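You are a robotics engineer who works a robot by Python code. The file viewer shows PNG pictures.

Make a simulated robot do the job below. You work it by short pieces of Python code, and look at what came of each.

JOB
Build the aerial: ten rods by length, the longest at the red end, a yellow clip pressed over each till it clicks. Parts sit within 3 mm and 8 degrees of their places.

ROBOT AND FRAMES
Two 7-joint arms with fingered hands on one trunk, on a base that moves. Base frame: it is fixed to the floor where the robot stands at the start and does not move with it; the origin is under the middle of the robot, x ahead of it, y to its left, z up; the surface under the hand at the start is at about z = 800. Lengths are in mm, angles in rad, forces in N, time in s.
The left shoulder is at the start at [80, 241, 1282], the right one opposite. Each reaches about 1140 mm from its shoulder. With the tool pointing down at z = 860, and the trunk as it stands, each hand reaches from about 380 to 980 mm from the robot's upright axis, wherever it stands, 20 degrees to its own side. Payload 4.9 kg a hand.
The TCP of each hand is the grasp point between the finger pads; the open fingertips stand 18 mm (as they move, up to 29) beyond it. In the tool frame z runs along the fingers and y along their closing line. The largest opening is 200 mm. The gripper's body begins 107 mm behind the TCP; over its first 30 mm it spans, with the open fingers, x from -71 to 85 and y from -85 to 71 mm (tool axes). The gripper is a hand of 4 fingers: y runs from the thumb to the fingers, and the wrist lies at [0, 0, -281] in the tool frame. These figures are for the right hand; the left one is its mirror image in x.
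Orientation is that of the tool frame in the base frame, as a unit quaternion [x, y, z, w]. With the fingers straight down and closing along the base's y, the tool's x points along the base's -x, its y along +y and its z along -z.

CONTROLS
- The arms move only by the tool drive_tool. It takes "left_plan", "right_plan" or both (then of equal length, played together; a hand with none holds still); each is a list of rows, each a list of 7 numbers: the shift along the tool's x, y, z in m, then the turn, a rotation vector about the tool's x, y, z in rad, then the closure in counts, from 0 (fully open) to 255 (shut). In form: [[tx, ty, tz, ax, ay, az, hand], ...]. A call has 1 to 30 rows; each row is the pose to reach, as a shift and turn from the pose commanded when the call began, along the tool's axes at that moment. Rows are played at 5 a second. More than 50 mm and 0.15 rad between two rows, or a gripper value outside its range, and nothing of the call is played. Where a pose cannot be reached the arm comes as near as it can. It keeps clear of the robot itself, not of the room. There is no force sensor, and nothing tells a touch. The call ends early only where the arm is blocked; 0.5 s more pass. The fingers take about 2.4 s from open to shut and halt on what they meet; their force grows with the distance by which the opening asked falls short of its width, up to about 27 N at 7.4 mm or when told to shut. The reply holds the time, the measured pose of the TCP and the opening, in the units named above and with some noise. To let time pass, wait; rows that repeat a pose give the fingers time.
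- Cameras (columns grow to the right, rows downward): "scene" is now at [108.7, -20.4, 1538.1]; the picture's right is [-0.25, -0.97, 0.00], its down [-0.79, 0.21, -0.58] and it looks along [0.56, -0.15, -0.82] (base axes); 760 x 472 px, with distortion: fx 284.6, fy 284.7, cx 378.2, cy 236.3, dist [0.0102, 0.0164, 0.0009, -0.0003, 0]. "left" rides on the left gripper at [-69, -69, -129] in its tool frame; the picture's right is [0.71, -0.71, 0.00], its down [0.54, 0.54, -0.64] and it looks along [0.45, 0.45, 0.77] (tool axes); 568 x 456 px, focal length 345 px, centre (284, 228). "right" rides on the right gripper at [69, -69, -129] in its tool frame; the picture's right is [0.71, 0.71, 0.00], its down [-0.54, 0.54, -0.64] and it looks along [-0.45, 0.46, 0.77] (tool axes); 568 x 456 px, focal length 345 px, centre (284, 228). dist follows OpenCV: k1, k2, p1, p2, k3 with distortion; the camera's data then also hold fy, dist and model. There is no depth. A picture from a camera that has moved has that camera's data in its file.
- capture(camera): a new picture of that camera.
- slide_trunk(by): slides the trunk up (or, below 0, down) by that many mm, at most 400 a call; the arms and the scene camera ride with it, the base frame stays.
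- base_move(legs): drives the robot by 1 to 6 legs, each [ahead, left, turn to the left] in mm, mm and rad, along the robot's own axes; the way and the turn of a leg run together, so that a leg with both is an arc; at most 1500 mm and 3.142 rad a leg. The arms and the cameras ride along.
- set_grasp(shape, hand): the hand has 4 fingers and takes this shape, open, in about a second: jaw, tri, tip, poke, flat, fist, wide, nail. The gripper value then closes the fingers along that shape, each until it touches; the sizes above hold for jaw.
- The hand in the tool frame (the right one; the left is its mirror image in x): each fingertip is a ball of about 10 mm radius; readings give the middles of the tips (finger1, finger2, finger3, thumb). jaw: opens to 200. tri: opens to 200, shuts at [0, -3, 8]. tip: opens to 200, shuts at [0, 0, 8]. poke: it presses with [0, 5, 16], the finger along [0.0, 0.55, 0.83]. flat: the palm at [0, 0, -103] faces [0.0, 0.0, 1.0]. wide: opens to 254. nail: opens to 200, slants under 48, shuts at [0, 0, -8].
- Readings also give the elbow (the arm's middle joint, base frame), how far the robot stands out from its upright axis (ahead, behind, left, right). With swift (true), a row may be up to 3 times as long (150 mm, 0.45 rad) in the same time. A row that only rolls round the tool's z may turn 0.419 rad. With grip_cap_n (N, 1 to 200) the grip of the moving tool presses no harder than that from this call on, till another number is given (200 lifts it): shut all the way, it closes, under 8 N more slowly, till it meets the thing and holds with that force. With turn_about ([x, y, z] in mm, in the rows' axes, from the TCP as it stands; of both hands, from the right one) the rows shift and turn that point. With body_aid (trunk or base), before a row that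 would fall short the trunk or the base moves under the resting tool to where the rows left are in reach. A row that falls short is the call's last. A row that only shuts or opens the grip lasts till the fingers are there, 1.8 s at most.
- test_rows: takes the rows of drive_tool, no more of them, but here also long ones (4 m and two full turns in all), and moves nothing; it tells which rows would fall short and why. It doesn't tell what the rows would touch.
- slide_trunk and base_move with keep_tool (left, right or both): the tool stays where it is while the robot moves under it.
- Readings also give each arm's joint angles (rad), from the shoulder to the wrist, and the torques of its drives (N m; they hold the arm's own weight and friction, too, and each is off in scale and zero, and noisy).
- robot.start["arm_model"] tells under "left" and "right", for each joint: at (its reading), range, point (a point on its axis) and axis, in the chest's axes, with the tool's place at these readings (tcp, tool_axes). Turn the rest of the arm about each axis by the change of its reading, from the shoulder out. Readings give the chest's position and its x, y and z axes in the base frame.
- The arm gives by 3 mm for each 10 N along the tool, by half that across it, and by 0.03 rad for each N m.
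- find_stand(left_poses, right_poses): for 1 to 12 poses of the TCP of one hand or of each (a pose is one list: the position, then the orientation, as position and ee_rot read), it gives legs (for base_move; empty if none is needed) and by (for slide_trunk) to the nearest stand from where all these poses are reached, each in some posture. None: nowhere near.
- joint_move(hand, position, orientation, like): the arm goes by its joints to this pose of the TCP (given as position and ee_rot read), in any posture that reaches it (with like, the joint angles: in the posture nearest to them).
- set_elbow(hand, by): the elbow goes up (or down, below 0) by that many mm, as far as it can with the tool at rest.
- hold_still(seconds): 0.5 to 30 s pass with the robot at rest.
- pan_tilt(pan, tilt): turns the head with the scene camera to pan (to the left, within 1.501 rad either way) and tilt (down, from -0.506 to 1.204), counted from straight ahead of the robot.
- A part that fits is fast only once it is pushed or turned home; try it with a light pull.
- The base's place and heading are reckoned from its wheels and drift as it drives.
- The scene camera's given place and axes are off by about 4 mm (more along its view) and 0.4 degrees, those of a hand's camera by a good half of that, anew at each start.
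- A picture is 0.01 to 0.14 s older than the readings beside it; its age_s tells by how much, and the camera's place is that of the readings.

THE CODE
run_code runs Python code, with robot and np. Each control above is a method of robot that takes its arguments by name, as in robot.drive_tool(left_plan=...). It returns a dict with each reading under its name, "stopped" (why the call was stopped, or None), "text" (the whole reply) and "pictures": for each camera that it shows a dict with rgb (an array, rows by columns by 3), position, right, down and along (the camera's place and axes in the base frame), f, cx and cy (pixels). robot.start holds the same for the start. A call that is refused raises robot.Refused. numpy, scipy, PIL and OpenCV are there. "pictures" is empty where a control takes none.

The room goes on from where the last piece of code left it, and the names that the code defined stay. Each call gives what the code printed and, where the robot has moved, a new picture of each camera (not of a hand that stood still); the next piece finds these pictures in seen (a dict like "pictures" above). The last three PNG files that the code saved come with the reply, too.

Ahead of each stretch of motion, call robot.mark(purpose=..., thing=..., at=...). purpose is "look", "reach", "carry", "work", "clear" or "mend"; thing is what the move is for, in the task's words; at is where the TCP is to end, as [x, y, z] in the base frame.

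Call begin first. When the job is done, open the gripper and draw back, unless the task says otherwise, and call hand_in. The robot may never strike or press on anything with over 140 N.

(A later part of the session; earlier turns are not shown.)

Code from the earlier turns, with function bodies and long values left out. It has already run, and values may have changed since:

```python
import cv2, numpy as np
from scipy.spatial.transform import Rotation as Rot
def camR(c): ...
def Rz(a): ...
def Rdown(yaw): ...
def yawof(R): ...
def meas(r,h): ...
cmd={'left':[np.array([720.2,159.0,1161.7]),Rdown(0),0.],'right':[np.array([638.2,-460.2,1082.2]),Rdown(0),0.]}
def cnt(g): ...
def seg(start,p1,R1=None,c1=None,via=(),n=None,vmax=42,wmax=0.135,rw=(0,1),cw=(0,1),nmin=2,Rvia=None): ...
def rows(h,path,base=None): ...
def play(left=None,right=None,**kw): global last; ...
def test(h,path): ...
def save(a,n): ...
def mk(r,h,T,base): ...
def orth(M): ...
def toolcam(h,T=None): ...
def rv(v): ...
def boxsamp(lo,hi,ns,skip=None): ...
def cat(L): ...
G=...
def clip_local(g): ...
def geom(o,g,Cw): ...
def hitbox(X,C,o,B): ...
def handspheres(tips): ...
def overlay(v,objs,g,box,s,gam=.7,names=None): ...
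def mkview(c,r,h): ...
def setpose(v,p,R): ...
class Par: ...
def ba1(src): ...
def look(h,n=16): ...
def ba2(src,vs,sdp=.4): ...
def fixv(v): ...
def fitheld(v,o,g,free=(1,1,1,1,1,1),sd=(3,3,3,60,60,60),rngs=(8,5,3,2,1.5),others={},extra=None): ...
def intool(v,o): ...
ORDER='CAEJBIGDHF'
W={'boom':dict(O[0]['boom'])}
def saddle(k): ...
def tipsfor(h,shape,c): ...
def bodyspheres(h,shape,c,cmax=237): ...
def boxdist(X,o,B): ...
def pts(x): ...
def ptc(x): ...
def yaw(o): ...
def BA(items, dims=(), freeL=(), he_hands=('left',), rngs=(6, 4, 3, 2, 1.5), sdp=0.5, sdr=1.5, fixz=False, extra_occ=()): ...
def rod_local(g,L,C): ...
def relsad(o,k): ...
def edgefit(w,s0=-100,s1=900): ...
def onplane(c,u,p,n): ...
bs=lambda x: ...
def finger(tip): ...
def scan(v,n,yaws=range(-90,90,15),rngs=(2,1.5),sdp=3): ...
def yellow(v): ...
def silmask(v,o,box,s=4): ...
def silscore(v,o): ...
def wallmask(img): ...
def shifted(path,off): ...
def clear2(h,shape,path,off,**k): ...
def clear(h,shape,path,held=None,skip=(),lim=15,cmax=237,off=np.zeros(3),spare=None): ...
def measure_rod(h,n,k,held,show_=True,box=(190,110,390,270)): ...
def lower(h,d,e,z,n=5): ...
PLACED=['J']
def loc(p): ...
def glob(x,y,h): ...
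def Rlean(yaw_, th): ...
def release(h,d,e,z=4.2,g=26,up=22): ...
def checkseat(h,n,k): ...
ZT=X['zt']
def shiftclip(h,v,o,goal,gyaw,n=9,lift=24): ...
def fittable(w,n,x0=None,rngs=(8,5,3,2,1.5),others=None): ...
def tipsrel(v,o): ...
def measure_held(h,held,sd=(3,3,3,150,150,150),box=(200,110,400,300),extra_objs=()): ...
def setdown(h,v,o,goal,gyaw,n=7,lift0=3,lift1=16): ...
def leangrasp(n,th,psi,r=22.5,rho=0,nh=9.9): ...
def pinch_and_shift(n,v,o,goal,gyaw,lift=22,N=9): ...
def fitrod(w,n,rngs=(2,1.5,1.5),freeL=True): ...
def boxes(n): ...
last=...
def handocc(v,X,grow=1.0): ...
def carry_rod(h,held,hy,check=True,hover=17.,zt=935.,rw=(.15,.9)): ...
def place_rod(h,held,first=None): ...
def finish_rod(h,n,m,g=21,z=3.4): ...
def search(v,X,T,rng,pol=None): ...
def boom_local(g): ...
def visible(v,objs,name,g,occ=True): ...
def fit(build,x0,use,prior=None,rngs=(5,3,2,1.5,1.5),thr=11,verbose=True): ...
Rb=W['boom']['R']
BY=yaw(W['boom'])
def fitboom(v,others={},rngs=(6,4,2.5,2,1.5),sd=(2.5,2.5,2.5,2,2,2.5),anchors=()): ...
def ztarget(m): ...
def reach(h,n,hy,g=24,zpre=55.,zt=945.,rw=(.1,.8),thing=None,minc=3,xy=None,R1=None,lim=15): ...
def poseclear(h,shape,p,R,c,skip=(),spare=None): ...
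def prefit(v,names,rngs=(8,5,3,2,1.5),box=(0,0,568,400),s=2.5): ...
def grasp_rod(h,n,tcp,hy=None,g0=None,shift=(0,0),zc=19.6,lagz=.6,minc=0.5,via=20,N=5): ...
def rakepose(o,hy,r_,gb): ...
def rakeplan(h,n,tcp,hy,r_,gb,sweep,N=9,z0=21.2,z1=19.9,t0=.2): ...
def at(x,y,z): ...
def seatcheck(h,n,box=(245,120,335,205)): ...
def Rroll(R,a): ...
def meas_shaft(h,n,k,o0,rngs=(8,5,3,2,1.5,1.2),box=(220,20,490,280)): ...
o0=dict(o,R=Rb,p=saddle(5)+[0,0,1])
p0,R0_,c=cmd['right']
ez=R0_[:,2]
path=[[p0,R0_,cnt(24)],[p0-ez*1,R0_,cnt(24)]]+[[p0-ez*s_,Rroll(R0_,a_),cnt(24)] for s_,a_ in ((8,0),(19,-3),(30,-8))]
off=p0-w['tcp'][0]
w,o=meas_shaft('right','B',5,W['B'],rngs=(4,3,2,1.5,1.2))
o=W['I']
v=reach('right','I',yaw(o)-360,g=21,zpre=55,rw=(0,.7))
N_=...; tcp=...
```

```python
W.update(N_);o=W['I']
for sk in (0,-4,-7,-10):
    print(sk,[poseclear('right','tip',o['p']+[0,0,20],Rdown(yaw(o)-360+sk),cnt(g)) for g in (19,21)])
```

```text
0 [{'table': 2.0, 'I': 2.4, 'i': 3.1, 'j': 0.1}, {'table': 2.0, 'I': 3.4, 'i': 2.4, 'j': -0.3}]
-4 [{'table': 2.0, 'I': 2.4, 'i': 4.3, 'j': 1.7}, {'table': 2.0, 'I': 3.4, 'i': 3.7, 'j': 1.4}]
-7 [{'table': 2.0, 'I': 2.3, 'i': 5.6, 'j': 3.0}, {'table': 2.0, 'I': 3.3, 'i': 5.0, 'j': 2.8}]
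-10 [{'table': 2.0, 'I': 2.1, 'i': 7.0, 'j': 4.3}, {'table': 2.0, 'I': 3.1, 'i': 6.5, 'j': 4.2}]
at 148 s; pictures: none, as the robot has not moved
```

```python
def godown(h,n,tcp,hy=None,g0=None,shift=(0,0),zc=21.,minc=1.,via=20,N=5,names=None):
    o=W[n];off=cmd[h][0]-tcp;goal=o['p']+o['R']@[shift[0],shift[1],0]+[0,0,zc]
    cur=yawof(cmd[h][1]);hy=yaw(o) if hy is None else hy;hy=cur+(hy-cur+90)%180-90
    path=seg(cmd[h],goal+off,Rdown(hy),None if g0 is None else cnt(g0),via=[goal+off+[0,0,via+10],goal+off+[0,0,via]],n=N,rw=(0,.5),cw=(0,.3))
    if clear(h,'tip',path,off=off)<minc:print('not run');return None
    robot.mark(purpose='reach',thing='rod (%d mm)'%round(o['L']),at=list(map(float,goal)))
    play(**{h:path},grip_cap_n=200);v=look(h)
    N_,tcp=prefit(v,names or n,box=(120,50,480,330),s=4);W.update(N_);print('dz',tcp-v['tcp'][0],'tcp height',tcp[2]-ZT,'rel',W[n]['R'].T@(tcp-W[n]['p']))
    return v,tcp
def closeon(h,n,v,tcp,zc=19.9,kxy=.7):
    o=W[n];p0,R0_,c=cmd[h];t=np.array(v['tips']);mid=tcp+v['tcp'][1]@((t[1]+t[3])/2*[1,1,0])
    d=(o['p']-mid)*[kxy,kxy,0]+[0,0,np.clip(ZT+zc-tcp[2],-3,1.5)];print('adjust',d)
    robot.mark(purpose='reach',thing='rod (%d mm)'%round(o['L']),at=list(map(float,tcp+d)))
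    play(**{h:[[p0+d,R0_,c],[p0+d,R0_,cnt(11)],[p0+d,R0_,cnt(11)]]},grip_cap_n=200)
    dz=tcp[2]-v['tcp'][0][2];v=look(h);w=fixv(v);o2=dict(o,p=o['p']-[0,0,dz])
    q=fitheld(w,o2,G,rngs=(12,8,4,2,1.5),sd=(3,3,1.5,40,40,200));print(n,'moved',q['p']-o2['p'],Rot.from_matrix(o['R'].T@q['R']).as_euler('ZYX',degrees=True),'in tool',intool(v,q)[0]);tipsrel(v,q)
    save(overlay(w,{n:q},G,(170,80,420,290),5,.8),'a.png');W[n]=q
    return v,(n,*intool(v,q))
v,tcp=godown('right','I',tcp-[0,0,.7],hy=yaw(o)-8,zc=20.6,names='Iijh')
```

```text
right rows 5 clearance {'I': (3.2, 4, (0, 20, 8)), 'j': (3.4, 4, (0, -27, 0)), 'i': (5.7, 4, (0, 38, -13)), 'table': (2.6, 4, (0, 20, 8))}
right t 149.2 stop None pos [ 530.4 -174.8  818.5] res [-1.57  1.28  3.36] rot res(mrad) [-4.54 -3.38  0.18] gap 21.0 cnt 228.2
  tips [[145.9, 0.1, -12.5], [-1.0, 20.4, 8.1], [-146.4, -0.1, -13.0], [-0.1, -20.9, 8.2]] q [0.986, 1.019, -1.702, 2.14, 1.03, -1.759, 3.0] tau [-3.37, 18.63, 11.66, 3.77, -0.02, -0.23, 0.15] chest [3.2, 1.8, 1282.5]
view 65 given cam in tool [ 0.46  0.69 -3.22] base [ 0.23 -0.78  3.22] rot [2.35 2.46 0.13]
  fit: [(0, 'I', 88, 0.11), (0, 'i', 35, 0.25), (0, 'h', 101, 0.16)]
   zt [796.54] +- [0.58]
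   I439 [ 530.98 -173.65  171.16] +- [0.55 0.56 0.11]
   i864 [ 527.24 -242.47 -113.67] +- [0.61 0.69 1.76]
   j15 [ 516.54 -130.53 -104.64] +- [10. 10. 10.]
   h787 [ 544.32 -290.07  -93.46] +- [0.6  0.72 0.54]
   v0 [0.01 0.01 0.12 0.19 0.77 0.01] +- [0.5  0.5  0.49 1.46 1.43 1.5 ]
I shift [-0.6   1.83] -0.2 local [ -88.02 -470.83] 178.1
i shift [-4.24 -7.02] 0.3 local [ -83.41 -539.6 ] -106.7
j shift [0. 0.] 0.0 local [-107.58 -429.78] -97.7
h shift [-0.32  2.06] 0.3 local [ -60.69 -584.78] -86.5
dz [0.   0.   4.38] tcp height 21.956077685465402 rel [ 0.4   1.23 21.96]
at 149 s; pictures: scene, right, a.png
```

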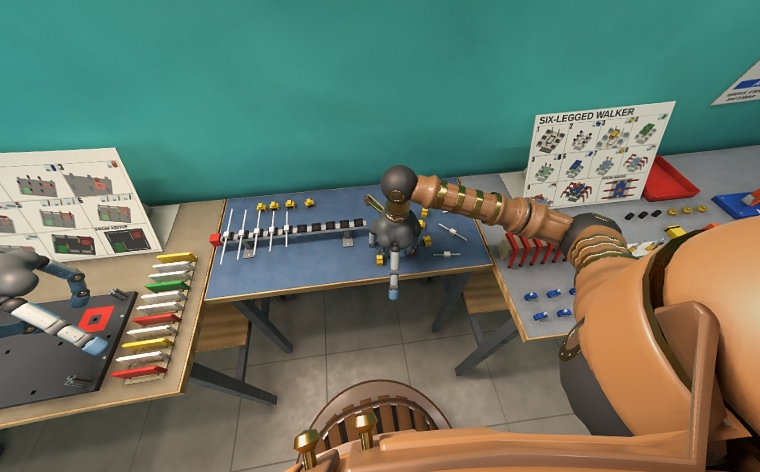

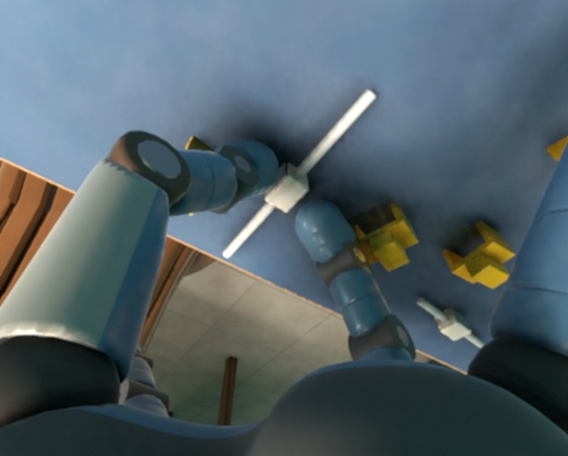

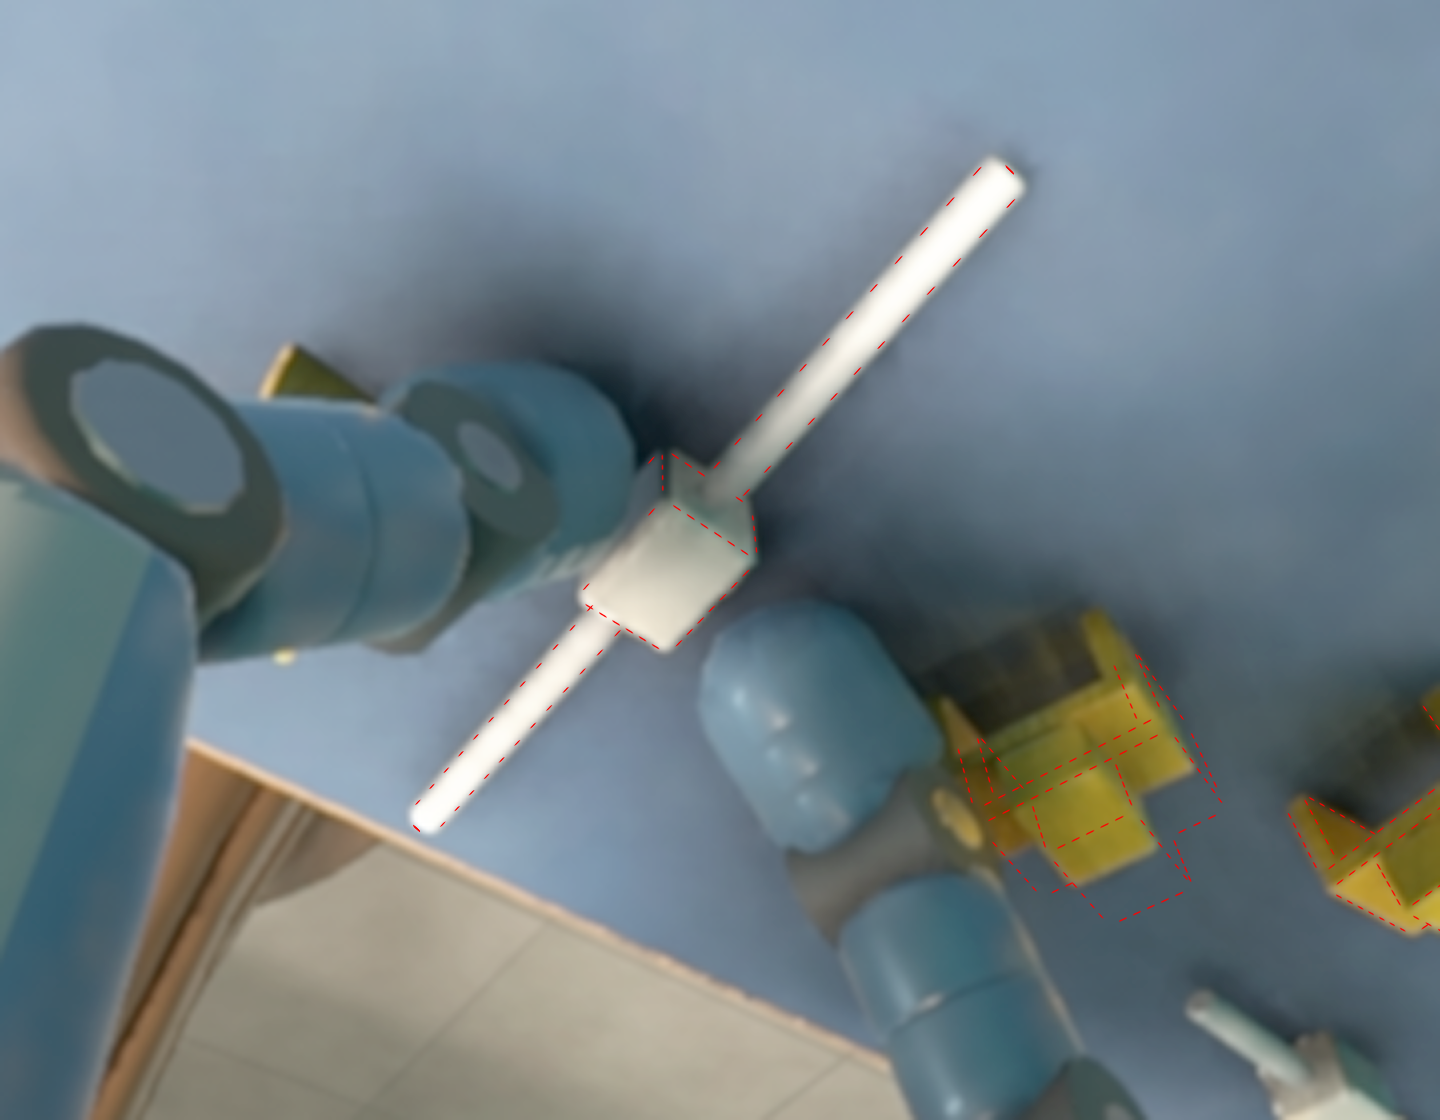

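```python
W['i']=dict(W['i'],p=np.array([531.48-.4,-235.46+1.9,ZT]),R=Rz(-113.95))
def closeon(h,n,v,tcp,zc=19.9,kxy=.7,res0=1.5):
    o=W[n];p0,R0_,c=cmd[h];t=np.array(v['tips']);mid=tcp+v['tcp'][1]@((t[1]+t[3])/2*[1,1,0])
    res=v['tcp'][0][2]-p0[2];zp=tcp[2]-max(res-res0,0)
    d=(o['p']-mid)*[kxy,kxy,0]+[0,0,np.clip(ZT+zc-zp,-3,1.5)];print('adjust',d)
    robot.mark(purpose='reach',thing='rod (%d mm)'%round(o['L']),at=list(map(float,tcp+d)))
    play(**{h:[[p0+d,R0_,c],[p0+d,R0_,cnt(11)],[p0+d,R0_,cnt(11)]]},grip_cap_n=200)
    dz=tcp[2]-v['tcp'][0][2];v=look(h);w=fixv(v);o2=dict(o,p=o['p']-[0,0,dz])
    q=fitheld(w,o2,G,rngs=(12,8,4,2,1.5),sd=(3,3,1.5,40,40,200));print(n,'moved',q['p']-o2['p'],Rot.from_matrix(o['R'].T@q['R']).as_euler('ZYX',degrees=True),'in tool',intool(v,q)[0]);tipsrel(v,q)
    save(overlay(w,{n:q},G,(170,80,420,290),5,.8),'a.png');W[n]=q
    return v,(n,*intool(v,q))
v,held=closeon('right','I',v,tcp)
```

```text
adjust [ 0.73  0.53 -0.2 ]
right t 150.3 stop None pos [ 530.8 -173.8  816.2] res [-1.89  1.75  1.26] rot res(mrad) [-2.56 -3.67  0.18] gap 16.0 cnt 241.0
  tips [[134.9, 0.3, -4.9], [-1.3, 13.7, 6.2], [-134.2, -0.3, -2.1], [-0.7, -14.2, 5.5]] q [0.983, 1.018, -1.703, 2.136, 1.028, -1.756, 3.0] tau [-1.98, 19.61, 13.0, 4.32, -0.11, -0.67, 0.0] chest [3.7, 1.9, 1282.3]
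view 66 given cam in tool [ 0.86 -0.54 -1.6 ] base [0.97 0.28 1.6 ] rot [-0.1   1.95  0.68]
  fit: [(0, 'o', 72, 0.09)]
I moved [-0.54 -1.09  0.53] [-5.89 -0.44  0.56] in tool [-0.16  0.97 19.12]
  tip on part [ 1.73 12.79 12.8 ] [-4.28]
  tip on part [  0.19 -15.07  13.75] [-1.97]
at 150 s; pictures: scene, right, a.png
```

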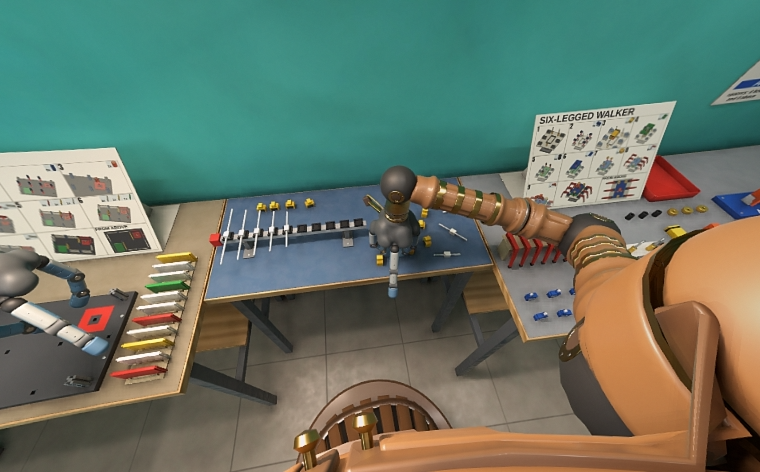

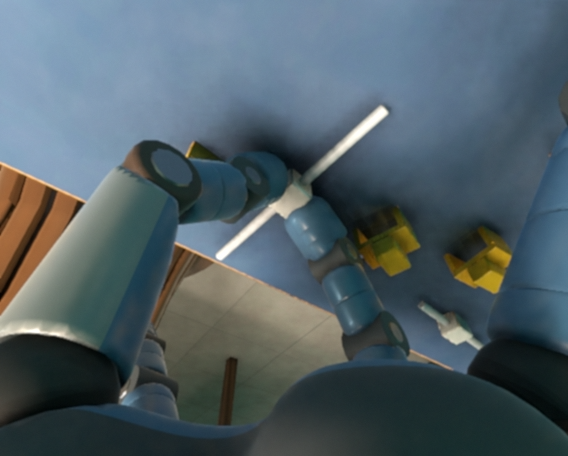

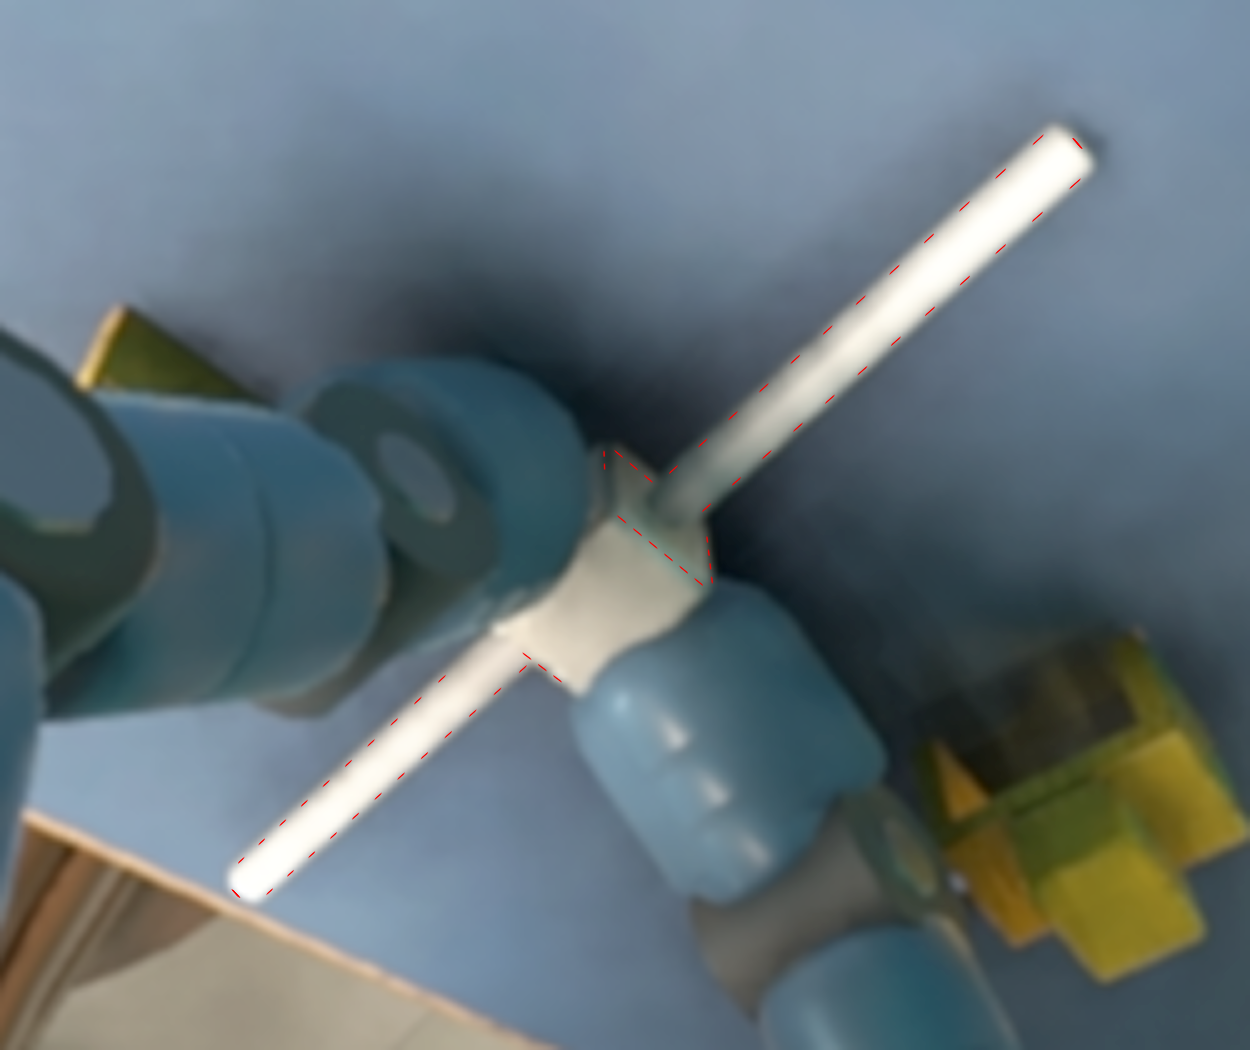

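```python
def measure_rod(h,n,k,held,show_=True,box=(190,110,390,270)):
    v=look(h,20);p,R=v['tcp'];o=dict(W[n],p=p+R@held[1],R=R@held[2])
    oth={m:W[m] for m in PLACED if m!=n}
    w=fitboom(v,dict(oth,o=o));p,R=w['tcp'];o=dict(W[n],p=p+R@held[1],R=R@held[2])
    tips=np.array(v['tips']);yc=(tips[1,1]+tips[3,1])/2+1.1
    o=fitheld(w,o,G,rngs=(5,3,2,1.5),sd=(2,2,.5,80,100,60),extra=lambda q:[((R.T@(q['p']+q['R']@[0,0,7]-p))[1]-yc)/.8])
    d,e=relsad(o,k);print(n,'rel saddle',d,e,'in tool',intool(w,o)[0],'tips y',round(yc,2),'res z',round(v['tcp'][0][2]-cmd[h][0][2],1))
    if show_:save(overlay(w,{n:o,'boom':W['boom']},G,box,5,.6),'a.png')
    return w,o,d,e
ok=carry_rod('right',held,BY-180,True)
if ok:m=place_rod('right',held)
```

```text
right rows 14 clearance {'table': (-0.3, 0, (3, 0, 12)), 'i': (7.0, 0, (0, 35, -13)), 'j': (2.3, 0, (0, -24, 0)), 'boom': (13.8, 13, (0, 17, 8)), 'B': (13.0, 13, (0, -17, 8))}
right t 151.4 stop None pos [ 531.6 -175.3  838.1] res [-1.09  0.25  1.16] rot res(mrad) [-4.25 -1.4   2.45] gap 16.2 cnt 241.0
  tips [[114.7, 0.0, 6.3], [0.2, 14.2, 6.2], [-128.5, -0.1, 0.7], [-0.7, -14.2, 5.5]] q [0.972, 1.03, -1.662, 2.155, 1.061, -1.792, 3.012] tau [-3.22, 20.94, 15.23, 4.93, -0.06, -0.27, 0.05] chest [4.1, 0.6, 1283.2]
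view 67 given cam in tool [-0.95  0.01 -2.28] base [-0.92  0.27  2.28] rot [-0.9   2.11 -1.8 ]
  fit: [(0, 'o', 72, 0.16)]
in tool [ 0.08  0.9  19.16] was [-0.16  0.97 19.12]
right t 152.7 stop None pos [ 548.  -144.   914.5] res [-104.1  -217.62   11.67] rot res(mrad) [   5.99   -0.47 -107.56] gap 15.8 cnt 241.0
  tips [[114.7, 0.0, 6.3], [0.2, 14.2, 6.2], [-128.5, -0.1, 0.7], [-0.7, -14.2, 5.5]] q [0.815, 0.967, -1.395, 2.154, 1.117, -2.012, 3.012] tau [-3.7, 23.09, 14.47, 4.51, -0.2, -0.19, 0.02] chest [4.3, 0.9, 1282.8]
view 68 given cam in tool [-1.11 -1.22 -0.44] base [-0.76  1.47  0.45] rot [-1.85  2.61  1.46]
  nothing seen
  boom fit 0 9 correction [0. 0. 0. 0. 0. 0.]
  fit: [(0, 'o', 65, 0.16)]
I rel saddle [ -74.73 -229.84   28.5 ] [-5.12 -0.23  1.04] in tool [ 0.08  0.93 19.28] tips y 1.1 res z 11.7
unexpected
at 153 s; pictures: scene, right
```

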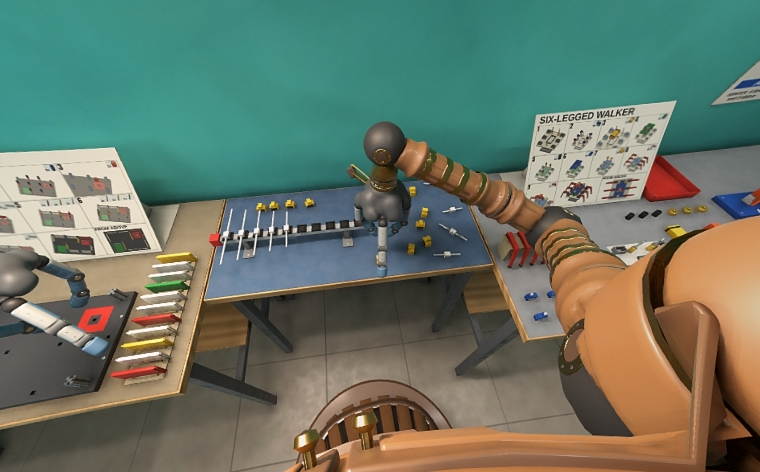

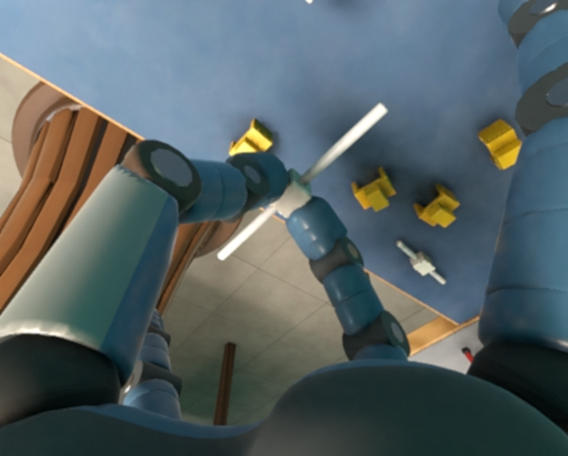

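```python
print(last['text'][:1800]);print(robot.start['arm_model']['right'])
```

```text
time_s: 152.7
left_position: [468.9, 530.6, 985.4]
left_ee_rot: [0.924, 0.382, -0.003, -0.001]
left_finger_gap: 27.8
left_shape: tip
left_fingertips: [[-145.7, 0.4, -12.5], [-0.2, 22.5, 7.3], [144.9, 0.3, -11.8], [-0.3, -22.7, 8.4]]
left_joint angles: [1.653, 1.573, -1.606, 2.15, 1.552, -1.543, -0.288]
left_joint torques: [2.9, 27.23, 15.26, -1.17, 0.25, 0.23, 0.26]
left_elbow: [84.4, 690.1, 1283.2]
right_position: [548.0, -144.0, 914.5]
right_ee_rot: [0.991, -0.131, 0.0, -0.003]
right_finger_gap: 15.8
right_shape: tip
right_fingertips: [[114.7, 0.0, 6.3], [0.2, 14.2, 6.2], [-128.5, -0.1, 0.7], [-0.7, -14.2, 5.5]]
right_joint angles: [0.815, 0.967, -1.395, 2.154, 1.117, -2.012, 3.012]
right_joint torques: [-3.7, 23.09, 14.47, 4.51, -0.2, -0.19, 0.02]
right_elbow: [362.5, -484.3, 1035.9]
right hand out of reach, approached as far as the arm can: row 4 (row 4: joint 6, 7 at its end (1 is at the shoulder); short by 23.0 mm and 0.0 rad)
right joints allow a turn about the tool's z of: [0.0, -6.109]
trunk travel left (down, up): [-300.0, 540.0]
robot x, y, heading: [4.5, -1.6, -0.004]
stands out: [673.0, 300.0, 767.0, 571.0]
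chest position: [4.3, 0.9, 1282.8]
chest axes: [[1.0, -0.0003, -0.0033], [0.0003, 1.0, -0.0013], [0.0033, 0.0013, 1.0]]
head pan, tilt: [-0.255, 0.949]
{'at': [1.15209, 1.3371, -1.16082, 1.80275, 1.41651, -2.01324, -1.00496], 'range': [[-1.8675, 1.8675], [-1.15192, 2.16421], [-2.56563, 2.56563], [0.03491, 2.56563], [-2.86234, 2.86234], [-2.00713, 2.00713], [-3.00197, 3.00197]], 'point': [[73.1, -239.3, 111.1], [73.7, -239.4, 0.8], [126.9, -358.7, -29.9], [287.2, -625.1, -85.2], [411.8, -594.0, -33.4], [624.8, -457.7, 88.4], [625.4, -457.8, 18.4]], 'axis': [[0.0049, -0.0012, -1.0], [-0.9136, -0.4066, -0.004], [0.3966, -0.8891, -0.2285], [-0.2823, -0.355, 0.8912], [0.759, 0.4856, 0.4338], [0.5364, -0.8439, 0.0062], [0.0086, -0.0019, -1.0]], 'slides': [False, False, False, False, False, False, False], 'tcp': [627.2, -458.2, -192.3], 'tool_axes': [[-1.0, -0.0004, -0.0086], [-0.0003, 1.0, -0.0019], [0.0086, -0.0019, -1.0]]}
at 153 s; pictures: none, as the robot has not moved
```

```python
t=robot.test_rows(right_plan=[[0,0,0,0,0,0,241.]]);print(t['text'][:500])
p,R=meas(last,'right');print([p+R@np.array(x) for x in last['right_fingertips']],yawof(R))
```

```text
every row is in reach
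right fingertips at the last pose, as now bent (base frame): [[659.0, -173.0, 908.0], [544.0, -157.0, 908.0], [424.0, -110.0, 913.0], [552.0, -130.0, 908.0]]
[array([ 658.77, -173.77,  908.11]), array([ 544.51, -157.73,  908.22]), array([ 423.94, -110.51,  913.9 ]), array([ 551.02, -130.07,  909.09])] -195.06064078786395
at 153 s; pictures: scene
```

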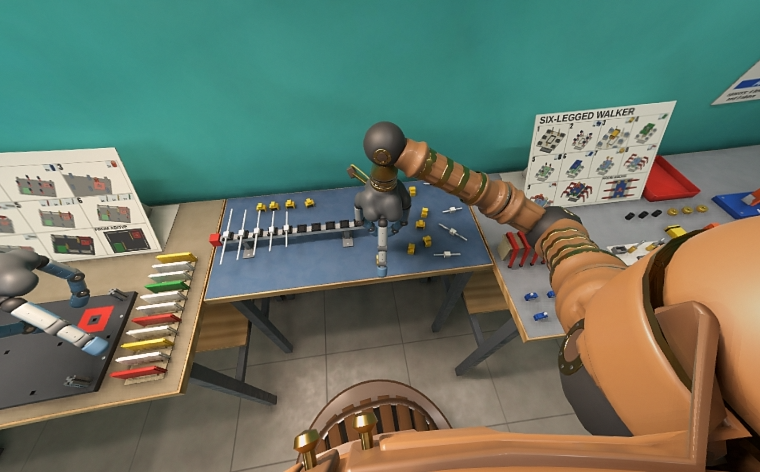

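```python
cmd['right']=[p+[.3,.3,-.7],Rdown(-195.06),cnt(11)]
def reachable(h,path):
    for i in range(0,1):
        sub=path if len(path)<=30 else [path[j] for j in np.round(np.linspace(0,len(path)-1,30)).astype(int)]
        t=robot.test_rows(**{h+'_plan':rows(h,sub)})
        if 'every row is in reach' not in t['text']:print(t['text'][:600]);return False
    return True
_play=play
def play(left=None,right=None,**kw):
    for h,pp in (('left',left),('right',right)):
        if pp and len(pp)>=8 and not reachable(h,pp):raise RuntimeError('out of reach, not run')
    r=_play(left=left,right=right,**kw)
    for h,pp in (('left',left),('right',right)):
        if pp and (h+' hand out of reach' in r['text'] or r['stopped']):
            p,R=meas(r,h);cmd[h]=[p,R,cmd[h][2]];raise RuntimeError('fell short: '+r['text'][r['text'].find('out of reach'):][:200])
    return r
p0,R0_,c=cmd['right'];e=np.degrees(np.arctan2((R0_@held[2])[1,0],(R0_@held[2])[0,0]))-yawof(R0_);e=(e+90)%180-90;print(e)
R1=Rdown(BY-180-e);tgt=saddle(6)+[0,0,15]-R1@held[1]+[0,-1.5,0]
path=seg(cmd['right'],tgt,R1,via=[p0+(tgt-p0)*[.3,.3,0]+[0,0,18],np.r_[(p0+(tgt-p0)*.85)[:2],945],np.r_[tgt[:2],935]],rw=(0,.3),vmax=44)
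if clear('right','tip',path,held,spare=(118,5))>3:
    robot.mark(purpose='carry',thing='rod (115 mm)',at=list(map(float,tgt)))
    play(right=path);m=place_rod('right',held)
```

```text
1.9461806344645538
right rows 8 clearance {'boom': (10.6, 7, (3, 0, 12)), 'B': (12.0, 7, (0, -20, 3))}
right t 154.6 stop None pos [649.3  73.9 901.4] res [-0.91  0.04  0.57] rot res(mrad) [2.3  3.83 3.13] gap 15.8 cnt 241.0
  tips [[114.7, 0.0, 6.3], [0.2, 14.2, 6.2], [-128.5, -0.1, 0.7], [-0.7, -14.2, 5.5]] q [0.244, 1.124, -1.307, 1.621, 1.124, -1.826, 2.981] tau [-2.32, 29.63, 15.7, 4.63, -0.09, -0.05, 0.11] chest [3.9, 3.3, 1281.8]
view 69 given cam in tool [-0.06 -1.97 -1.97] base [0.24 1.95 1.97] rot [-1.66  0.87 -1.34]
  boom fit 166 0.06 correction [ 1.21  2.17  5.56 -0.55  0.44  0.25]
  fit: [(0, 'o', 69, 0.15)]
I rel saddle [ 0.4   0.89 20.99] [ 1.26 -0.26 -1.24] in tool [ 0.07  0.68 19.26] tips y 1.1 res z 0.6
right t 156.1 stop None pos [650.7  73.2 885.4] res [ 0.99  0.18 -0.45] rot res(mrad) [-0.18 -1.99  2.99] gap 15.8 cnt 241.0
  tips [[114.7, 0.0, 6.3], [0.2, 14.2, 6.2], [-128.5, -0.1, 0.7], [-0.7, -14.2, 5.5]] q [0.25, 1.103, -1.319, 1.616, 1.094, -1.812, 2.993] tau [-2.2, 29.89, 16.14, 4.65, -0.18, -0.1, 0.1] chest [3.9, 3.8, 1281.7]
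view 70 given cam in tool [-0.42 -0.32 -3.25] base [-0.36  0.39  3.25] rot [-2.07 -0.44 -1.27]
  boom fit 118 0.08 correction [-0.65 -1.16  3.5  -2.75  0.61  0.38]
  fit: [(0, 'o', 66, 0.21)]
I rel saddle [ 0.46 -3.47  2.48] [-0.27 -0.41 -0.03] in tool [-0.    1.06 19.71] tips y 1.1 res z -0.4
at 156 s; pictures: scene, right, a.png
```

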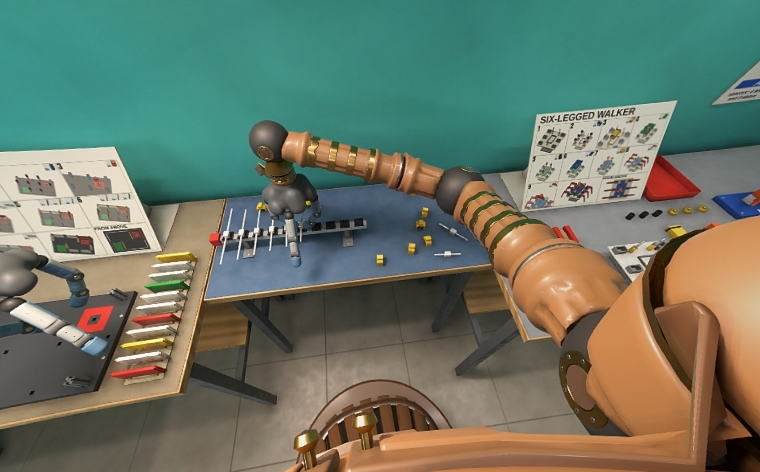

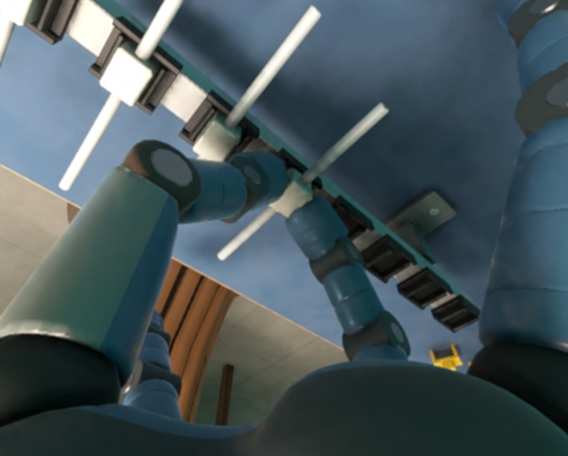

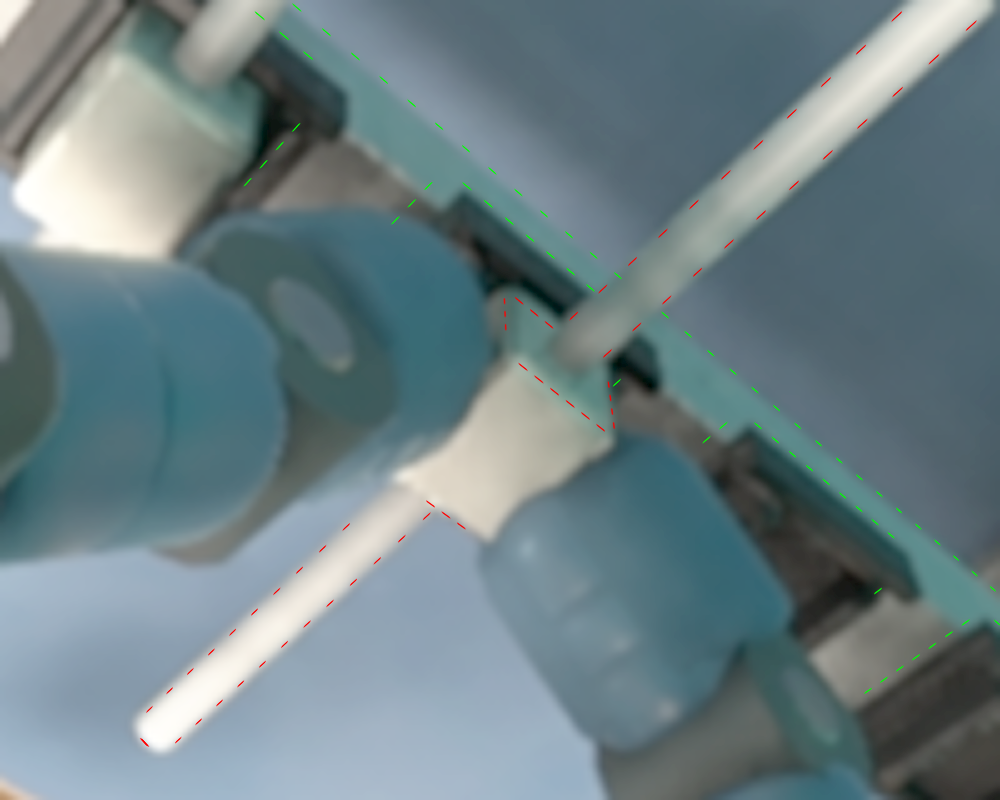

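```python
LASTC={'right':np.array([1.2,2.2,5.,0,0,0]),'left':np.zeros(6)}
def fitboom(v,others={},rngs=(5,3,2,1.5),sd=(2.5,2.5,2.5,2,2,2.5),anchors=()):
    w=fixv(v);O_=dict(others,boom=W['boom']);c=v['tcp'][0];h=v['hand'];best=None
    def bld(x):
        Rr=rv(x[3:]/1e3);return [setpose(w,c+Rr@(w['position']-c)+x[:3],Rr@camR(w))],[O_],G
    m0=np.array([0,0,3.5 if h=='right' else 0,0,0,0]);res=[]
    for x0 in (LASTC[h]*[1,1,1,0,0,0],m0,m0+[0,2.5,0,0,0,0],m0+[0,-2.5,0,0,0,0],m0+[2.5,0,0,0,0,0],m0+[-2.5,0,0,0,0,0]):
        x=fit(bld,x0.astype(float),[(0,'boom')]+[(0,n) for n in anchors],lambda x:(x-m0)/np.array(sd),rngs=rngs,verbose=False);res.append((fit.n,round(fit.q,2),x))
    res.sort(key=lambda t:-t[0]*(1-min(t[1],.5)));n_,q_,x=res[0];print('  boom fit',n_,q_,'correction',x,'others',[(a,np.round(np.abs(b-x)[:3].max(),1)) for a,_,b in res[1:]])
    if n_>60:LASTC[h]=x
    w=bld(x)[0][0];w['tcp']=(c+x[:3],rv(x[3:]/1e3)@v['tcp'][1]);return w
m=measure_rod('right','I',6,held,box=(180,90,420,290))
```

```text
view 71 given cam in tool [-0.42 -0.32 -3.25] base [-0.36  0.39  3.25] rot [-2.07 -0.44 -1.27]
  boom fit 146 0.07 correction [ 1.06  2.06  6.5  -0.    0.26 -0.44] others [(146, np.float64(0.0)), (125, np.float64(2.1)), (124, np.float64(2.1)), (117, np.float64(3.2)), (116, np.float64(3.2))]
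  fit: [(0, 'o', 67, 0.2)]
I rel saddle [1.78 0.   5.57] [-0.29 -0.36  1.09] in tool [ 0.02  1.18 19.62] tips y 1.1 res z -0.4
at 156 s; pictures: a.png
```

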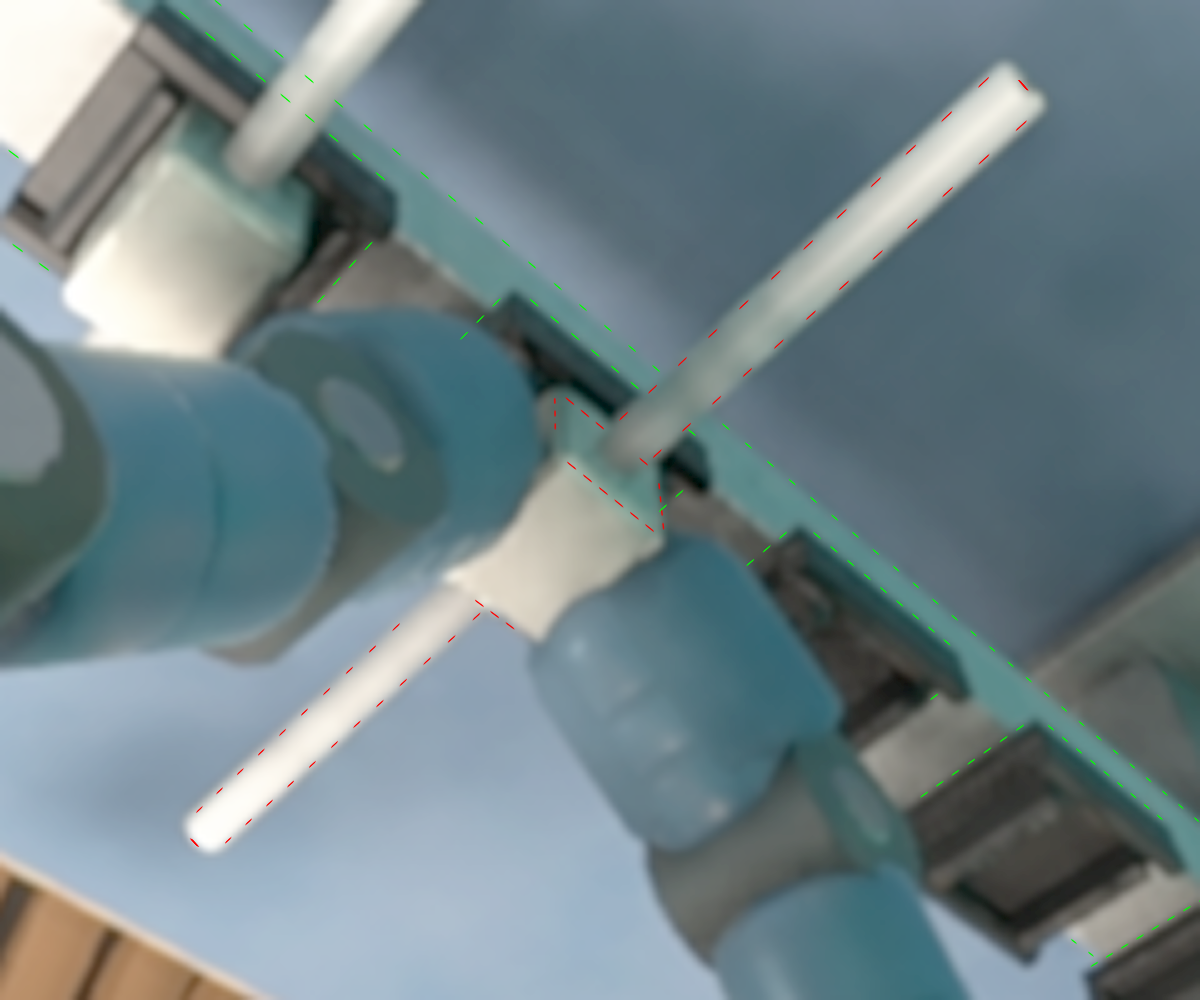

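```python
def nudge(h,n,m,held,dz=-1.,k_=1.):
    w,o,d,e=m;k=ORDER.index(n)+1;p0,R0_,c=cmd[h];q=p0+Rb@[-d[0]*k_,-d[1]*k_,0];R1=Rz(-e[0])@R0_
    robot.mark(purpose='carry',thing='rod (%d mm)'%round(W[n]['L']),at=list(map(float,q+[0,0,dz])))
    play(**{h:[[q,R1,c],[q+[0,0,dz],R1,c]]});return measure_rod(h,n,k,held,box=(180,90,420,290))
m=nudge('right','I',m,held)
```

```text
right t 156.9 stop None pos [647.   74.2 886.2] res [-0.94  0.97  1.35] rot res(mrad) [-0.17 -1.99 -2.15] gap 15.8 cnt 241.0
  tips [[114.7, 0.0, 6.3], [0.2, 14.2, 6.2], [-128.5, -0.1, 0.7], [-0.7, -14.2, 5.5]] q [0.25, 1.1, -1.321, 1.623, 1.093, -1.812, 2.997] tau [-3.46, 30.63, 16.25, 4.62, -0.1, -0.1, 0.12] chest [3.9, 3.7, 1281.7]
view 72 given cam in tool [-0.67 -1.19 -1.45] base [-0.46  1.29  1.45] rot [ 1.15 -1.16 -0.95]
  boom fit 154 0.06 correction [ 2.39  1.46  4.59  0.26  0.31 -0.06] others [(154, np.float64(0.0)), (154, np.float64(0.0)), (154, np.float64(0.0)), (121, np.float64(3.2)), (117, np.float64(0.3))]
  fit: [(0, 'o', 69, 0.19)]
I rel saddle [-0.52  0.2   4.52] [-0.24 -0.35  2.51] in tool [ 0.13  1.27 19.55] tips y 1.1 res z 1.4
at 157 s; pictures: scene, a.png
```

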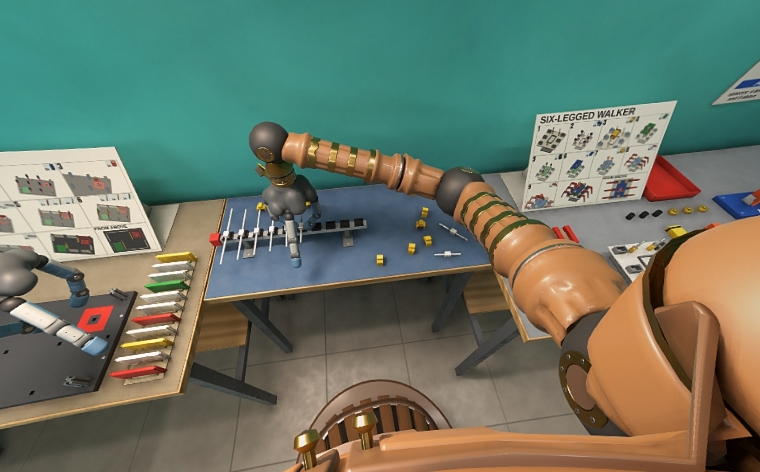

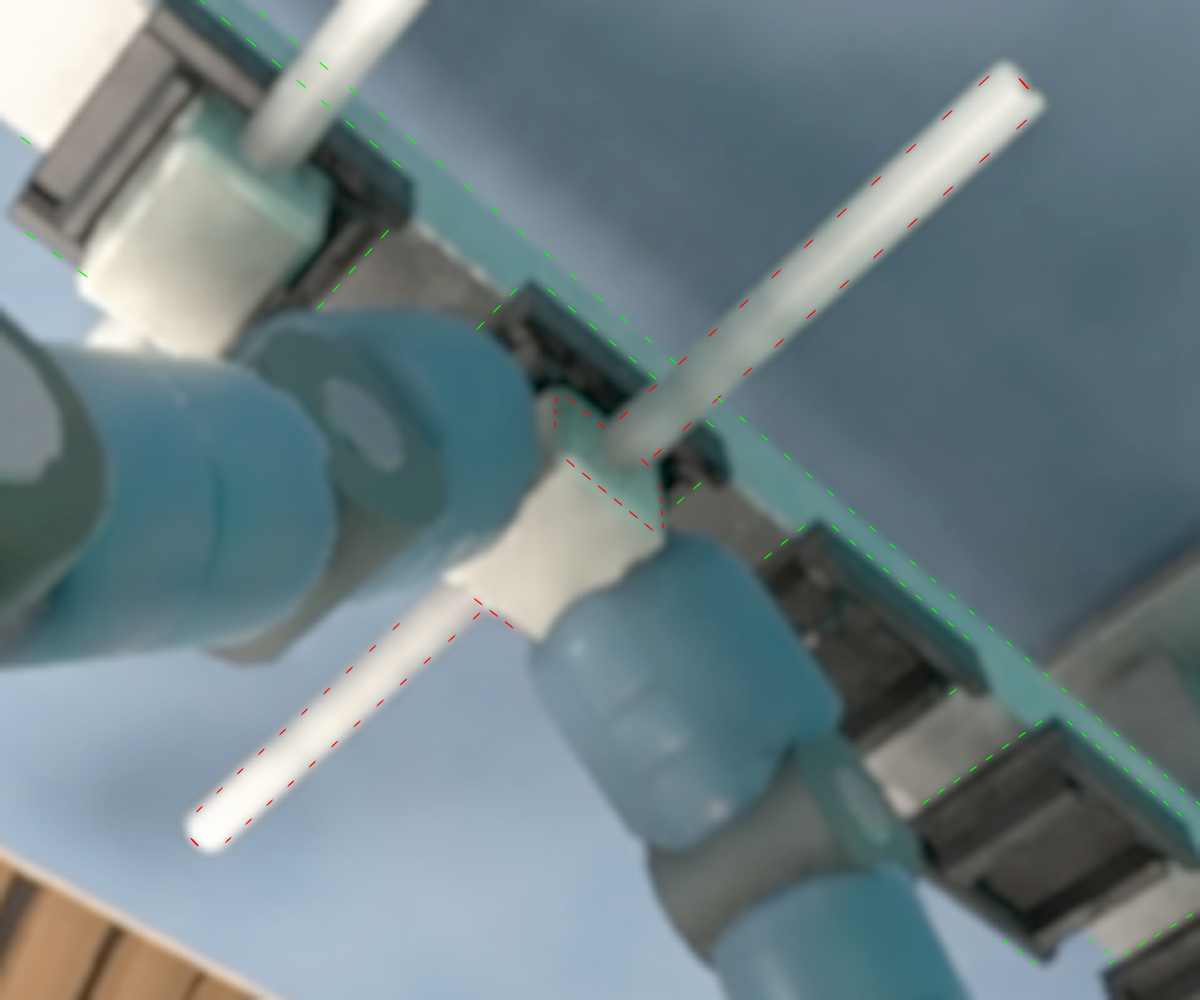

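```python
def seat_release(h,n,m,held,z=1.8,g=25):
    k=ORDER.index(n)+1;w,o,d,e=m
    if np.abs(d[:2]).max()>1.:print('too far off');return m,False
    m=nudge(h,n,m,held,dz=z-d[2],k_=.6);w,o,d,e=m
    if np.abs(d[:2]).max()>1.2 or d[2]>3.8 or abs(e[2])>7:print('not in');return m,False
    p0,R0_,c=cmd[h];p1=[[p0,R0_,cnt(g)],[p0+[0,0,1],R0_,cnt(g)]]+[[p0+[0,0,s_],R0_,cnt(g)] for s_ in (6,15,24)]
    robot.mark(purpose='clear',thing='rod (%d mm)'%round(W[n]['L']),at=list(map(float,p1[-1][0])))
    play(**{h:p1});W[n]=dict(W[n],p=saddle(k)+[0,0,.8],R=Rb)
    if n not in PLACED:PLACED.append(n)
    v=look(h,20);oth={m_:W[m_] for m_ in PLACED if m_!=n};w=fitboom(v,{m_:W[m_] for m_ in PLACED})
    o=fitheld(w,W[n],G,rngs=(4,3,2,1.5),sd=(2,2,2,150,60,60),others=dict(oth,boom=W['boom']));d,e=relsad(o,k);print(n,'seat',d,e)
    save(overlay(w,{n:o,'boom':W['boom']},G,(180,70,420,260),5,.8),'a.png')
    return (w,o,d,e),abs(d[0])<1.5 and abs(d[1])<1.5 and d[2]<3.2 and np.abs(e).max()<5
m,ok=seat_release('right','I',m,held);print(ok)
```

```text
right t 157.4 stop None pos [647.   73.9 884.4] res [-1.23  0.82  2.27] rot res(mrad) [ 7.63 -4.65  1.71] gap 15.8 cnt 241.0
  tips [[114.7, 0.0, 6.3], [0.2, 14.2, 6.2], [-128.5, -0.1, 0.7], [-0.7, -14.2, 5.5]] q [0.257, 1.096, -1.321, 1.627, 1.089, -1.805, 2.985] tau [-3.33, 27.51, 14.28, 4.45, -0.1, -0.35, 0.13] chest [3.7, 3.6, 1281.8]
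view 73 given cam in tool [ 1.52 -0.32 -2.4 ] base [1.54 0.05 2.4 ] rot [-0.23  2.04 -0.39]
  boom fit 144 0.06 correction [2.84 1.13 4.98 0.05 0.4  0.48] others [(144, np.float64(0.0)), (144, np.float64(0.0)), (144, np.float64(0.0)), (115, np.float64(3.2)), (108, np.float64(0.8))]
  fit: [(0, 'o', 69, 0.17)]
I rel saddle [ 0.27 -0.01  3.22] [ 0.13 -0.58  2.79] in tool [ 0.32  1.09 19.44] tips y 1.1 res z 2.3
right t 159.7 stop None pos [648.3  74.5 907.5] res [0.07 1.42 1.37] rot res(mrad) [ 7.63 -4.65  1.71] gap 24.6 cnt 223.1
  tips [[140.0, -0.1, -7.9], [0.7, 22.6, 8.3], [-146.3, -0.3, -13.3], [0.0, -21.4, 7.4]] q [0.251, 1.122, -1.304, 1.637, 1.119, -1.829, 2.998] tau [-2.42, 29.64, 15.31, 4.81, -0.29, -0.26, 0.04] chest [4.5, 3.0, 1281.7]
view 74 given cam in tool [-0.67 -0.65 -0.6 ] base [-0.56  0.75  0.6 ] rot [-0.91  0.53 -0.1 ]
  boom fit 168 0.06 correction [ 1.84  0.85  4.85 -0.41  0.34  0.46] others [(168, np.float64(0.0)), (168, np.float64(0.0)), (168, np.float64(0.0)), (168, np.float64(0.0)), (130, np.float64(2.9))]
  fit: [(0, 'o', 73, 0.23)]
I seat [-0.25 -0.08  1.  ] [-0.01  0.06 -1.33]
True
at 160 s; pictures: scene, right, a.png
```

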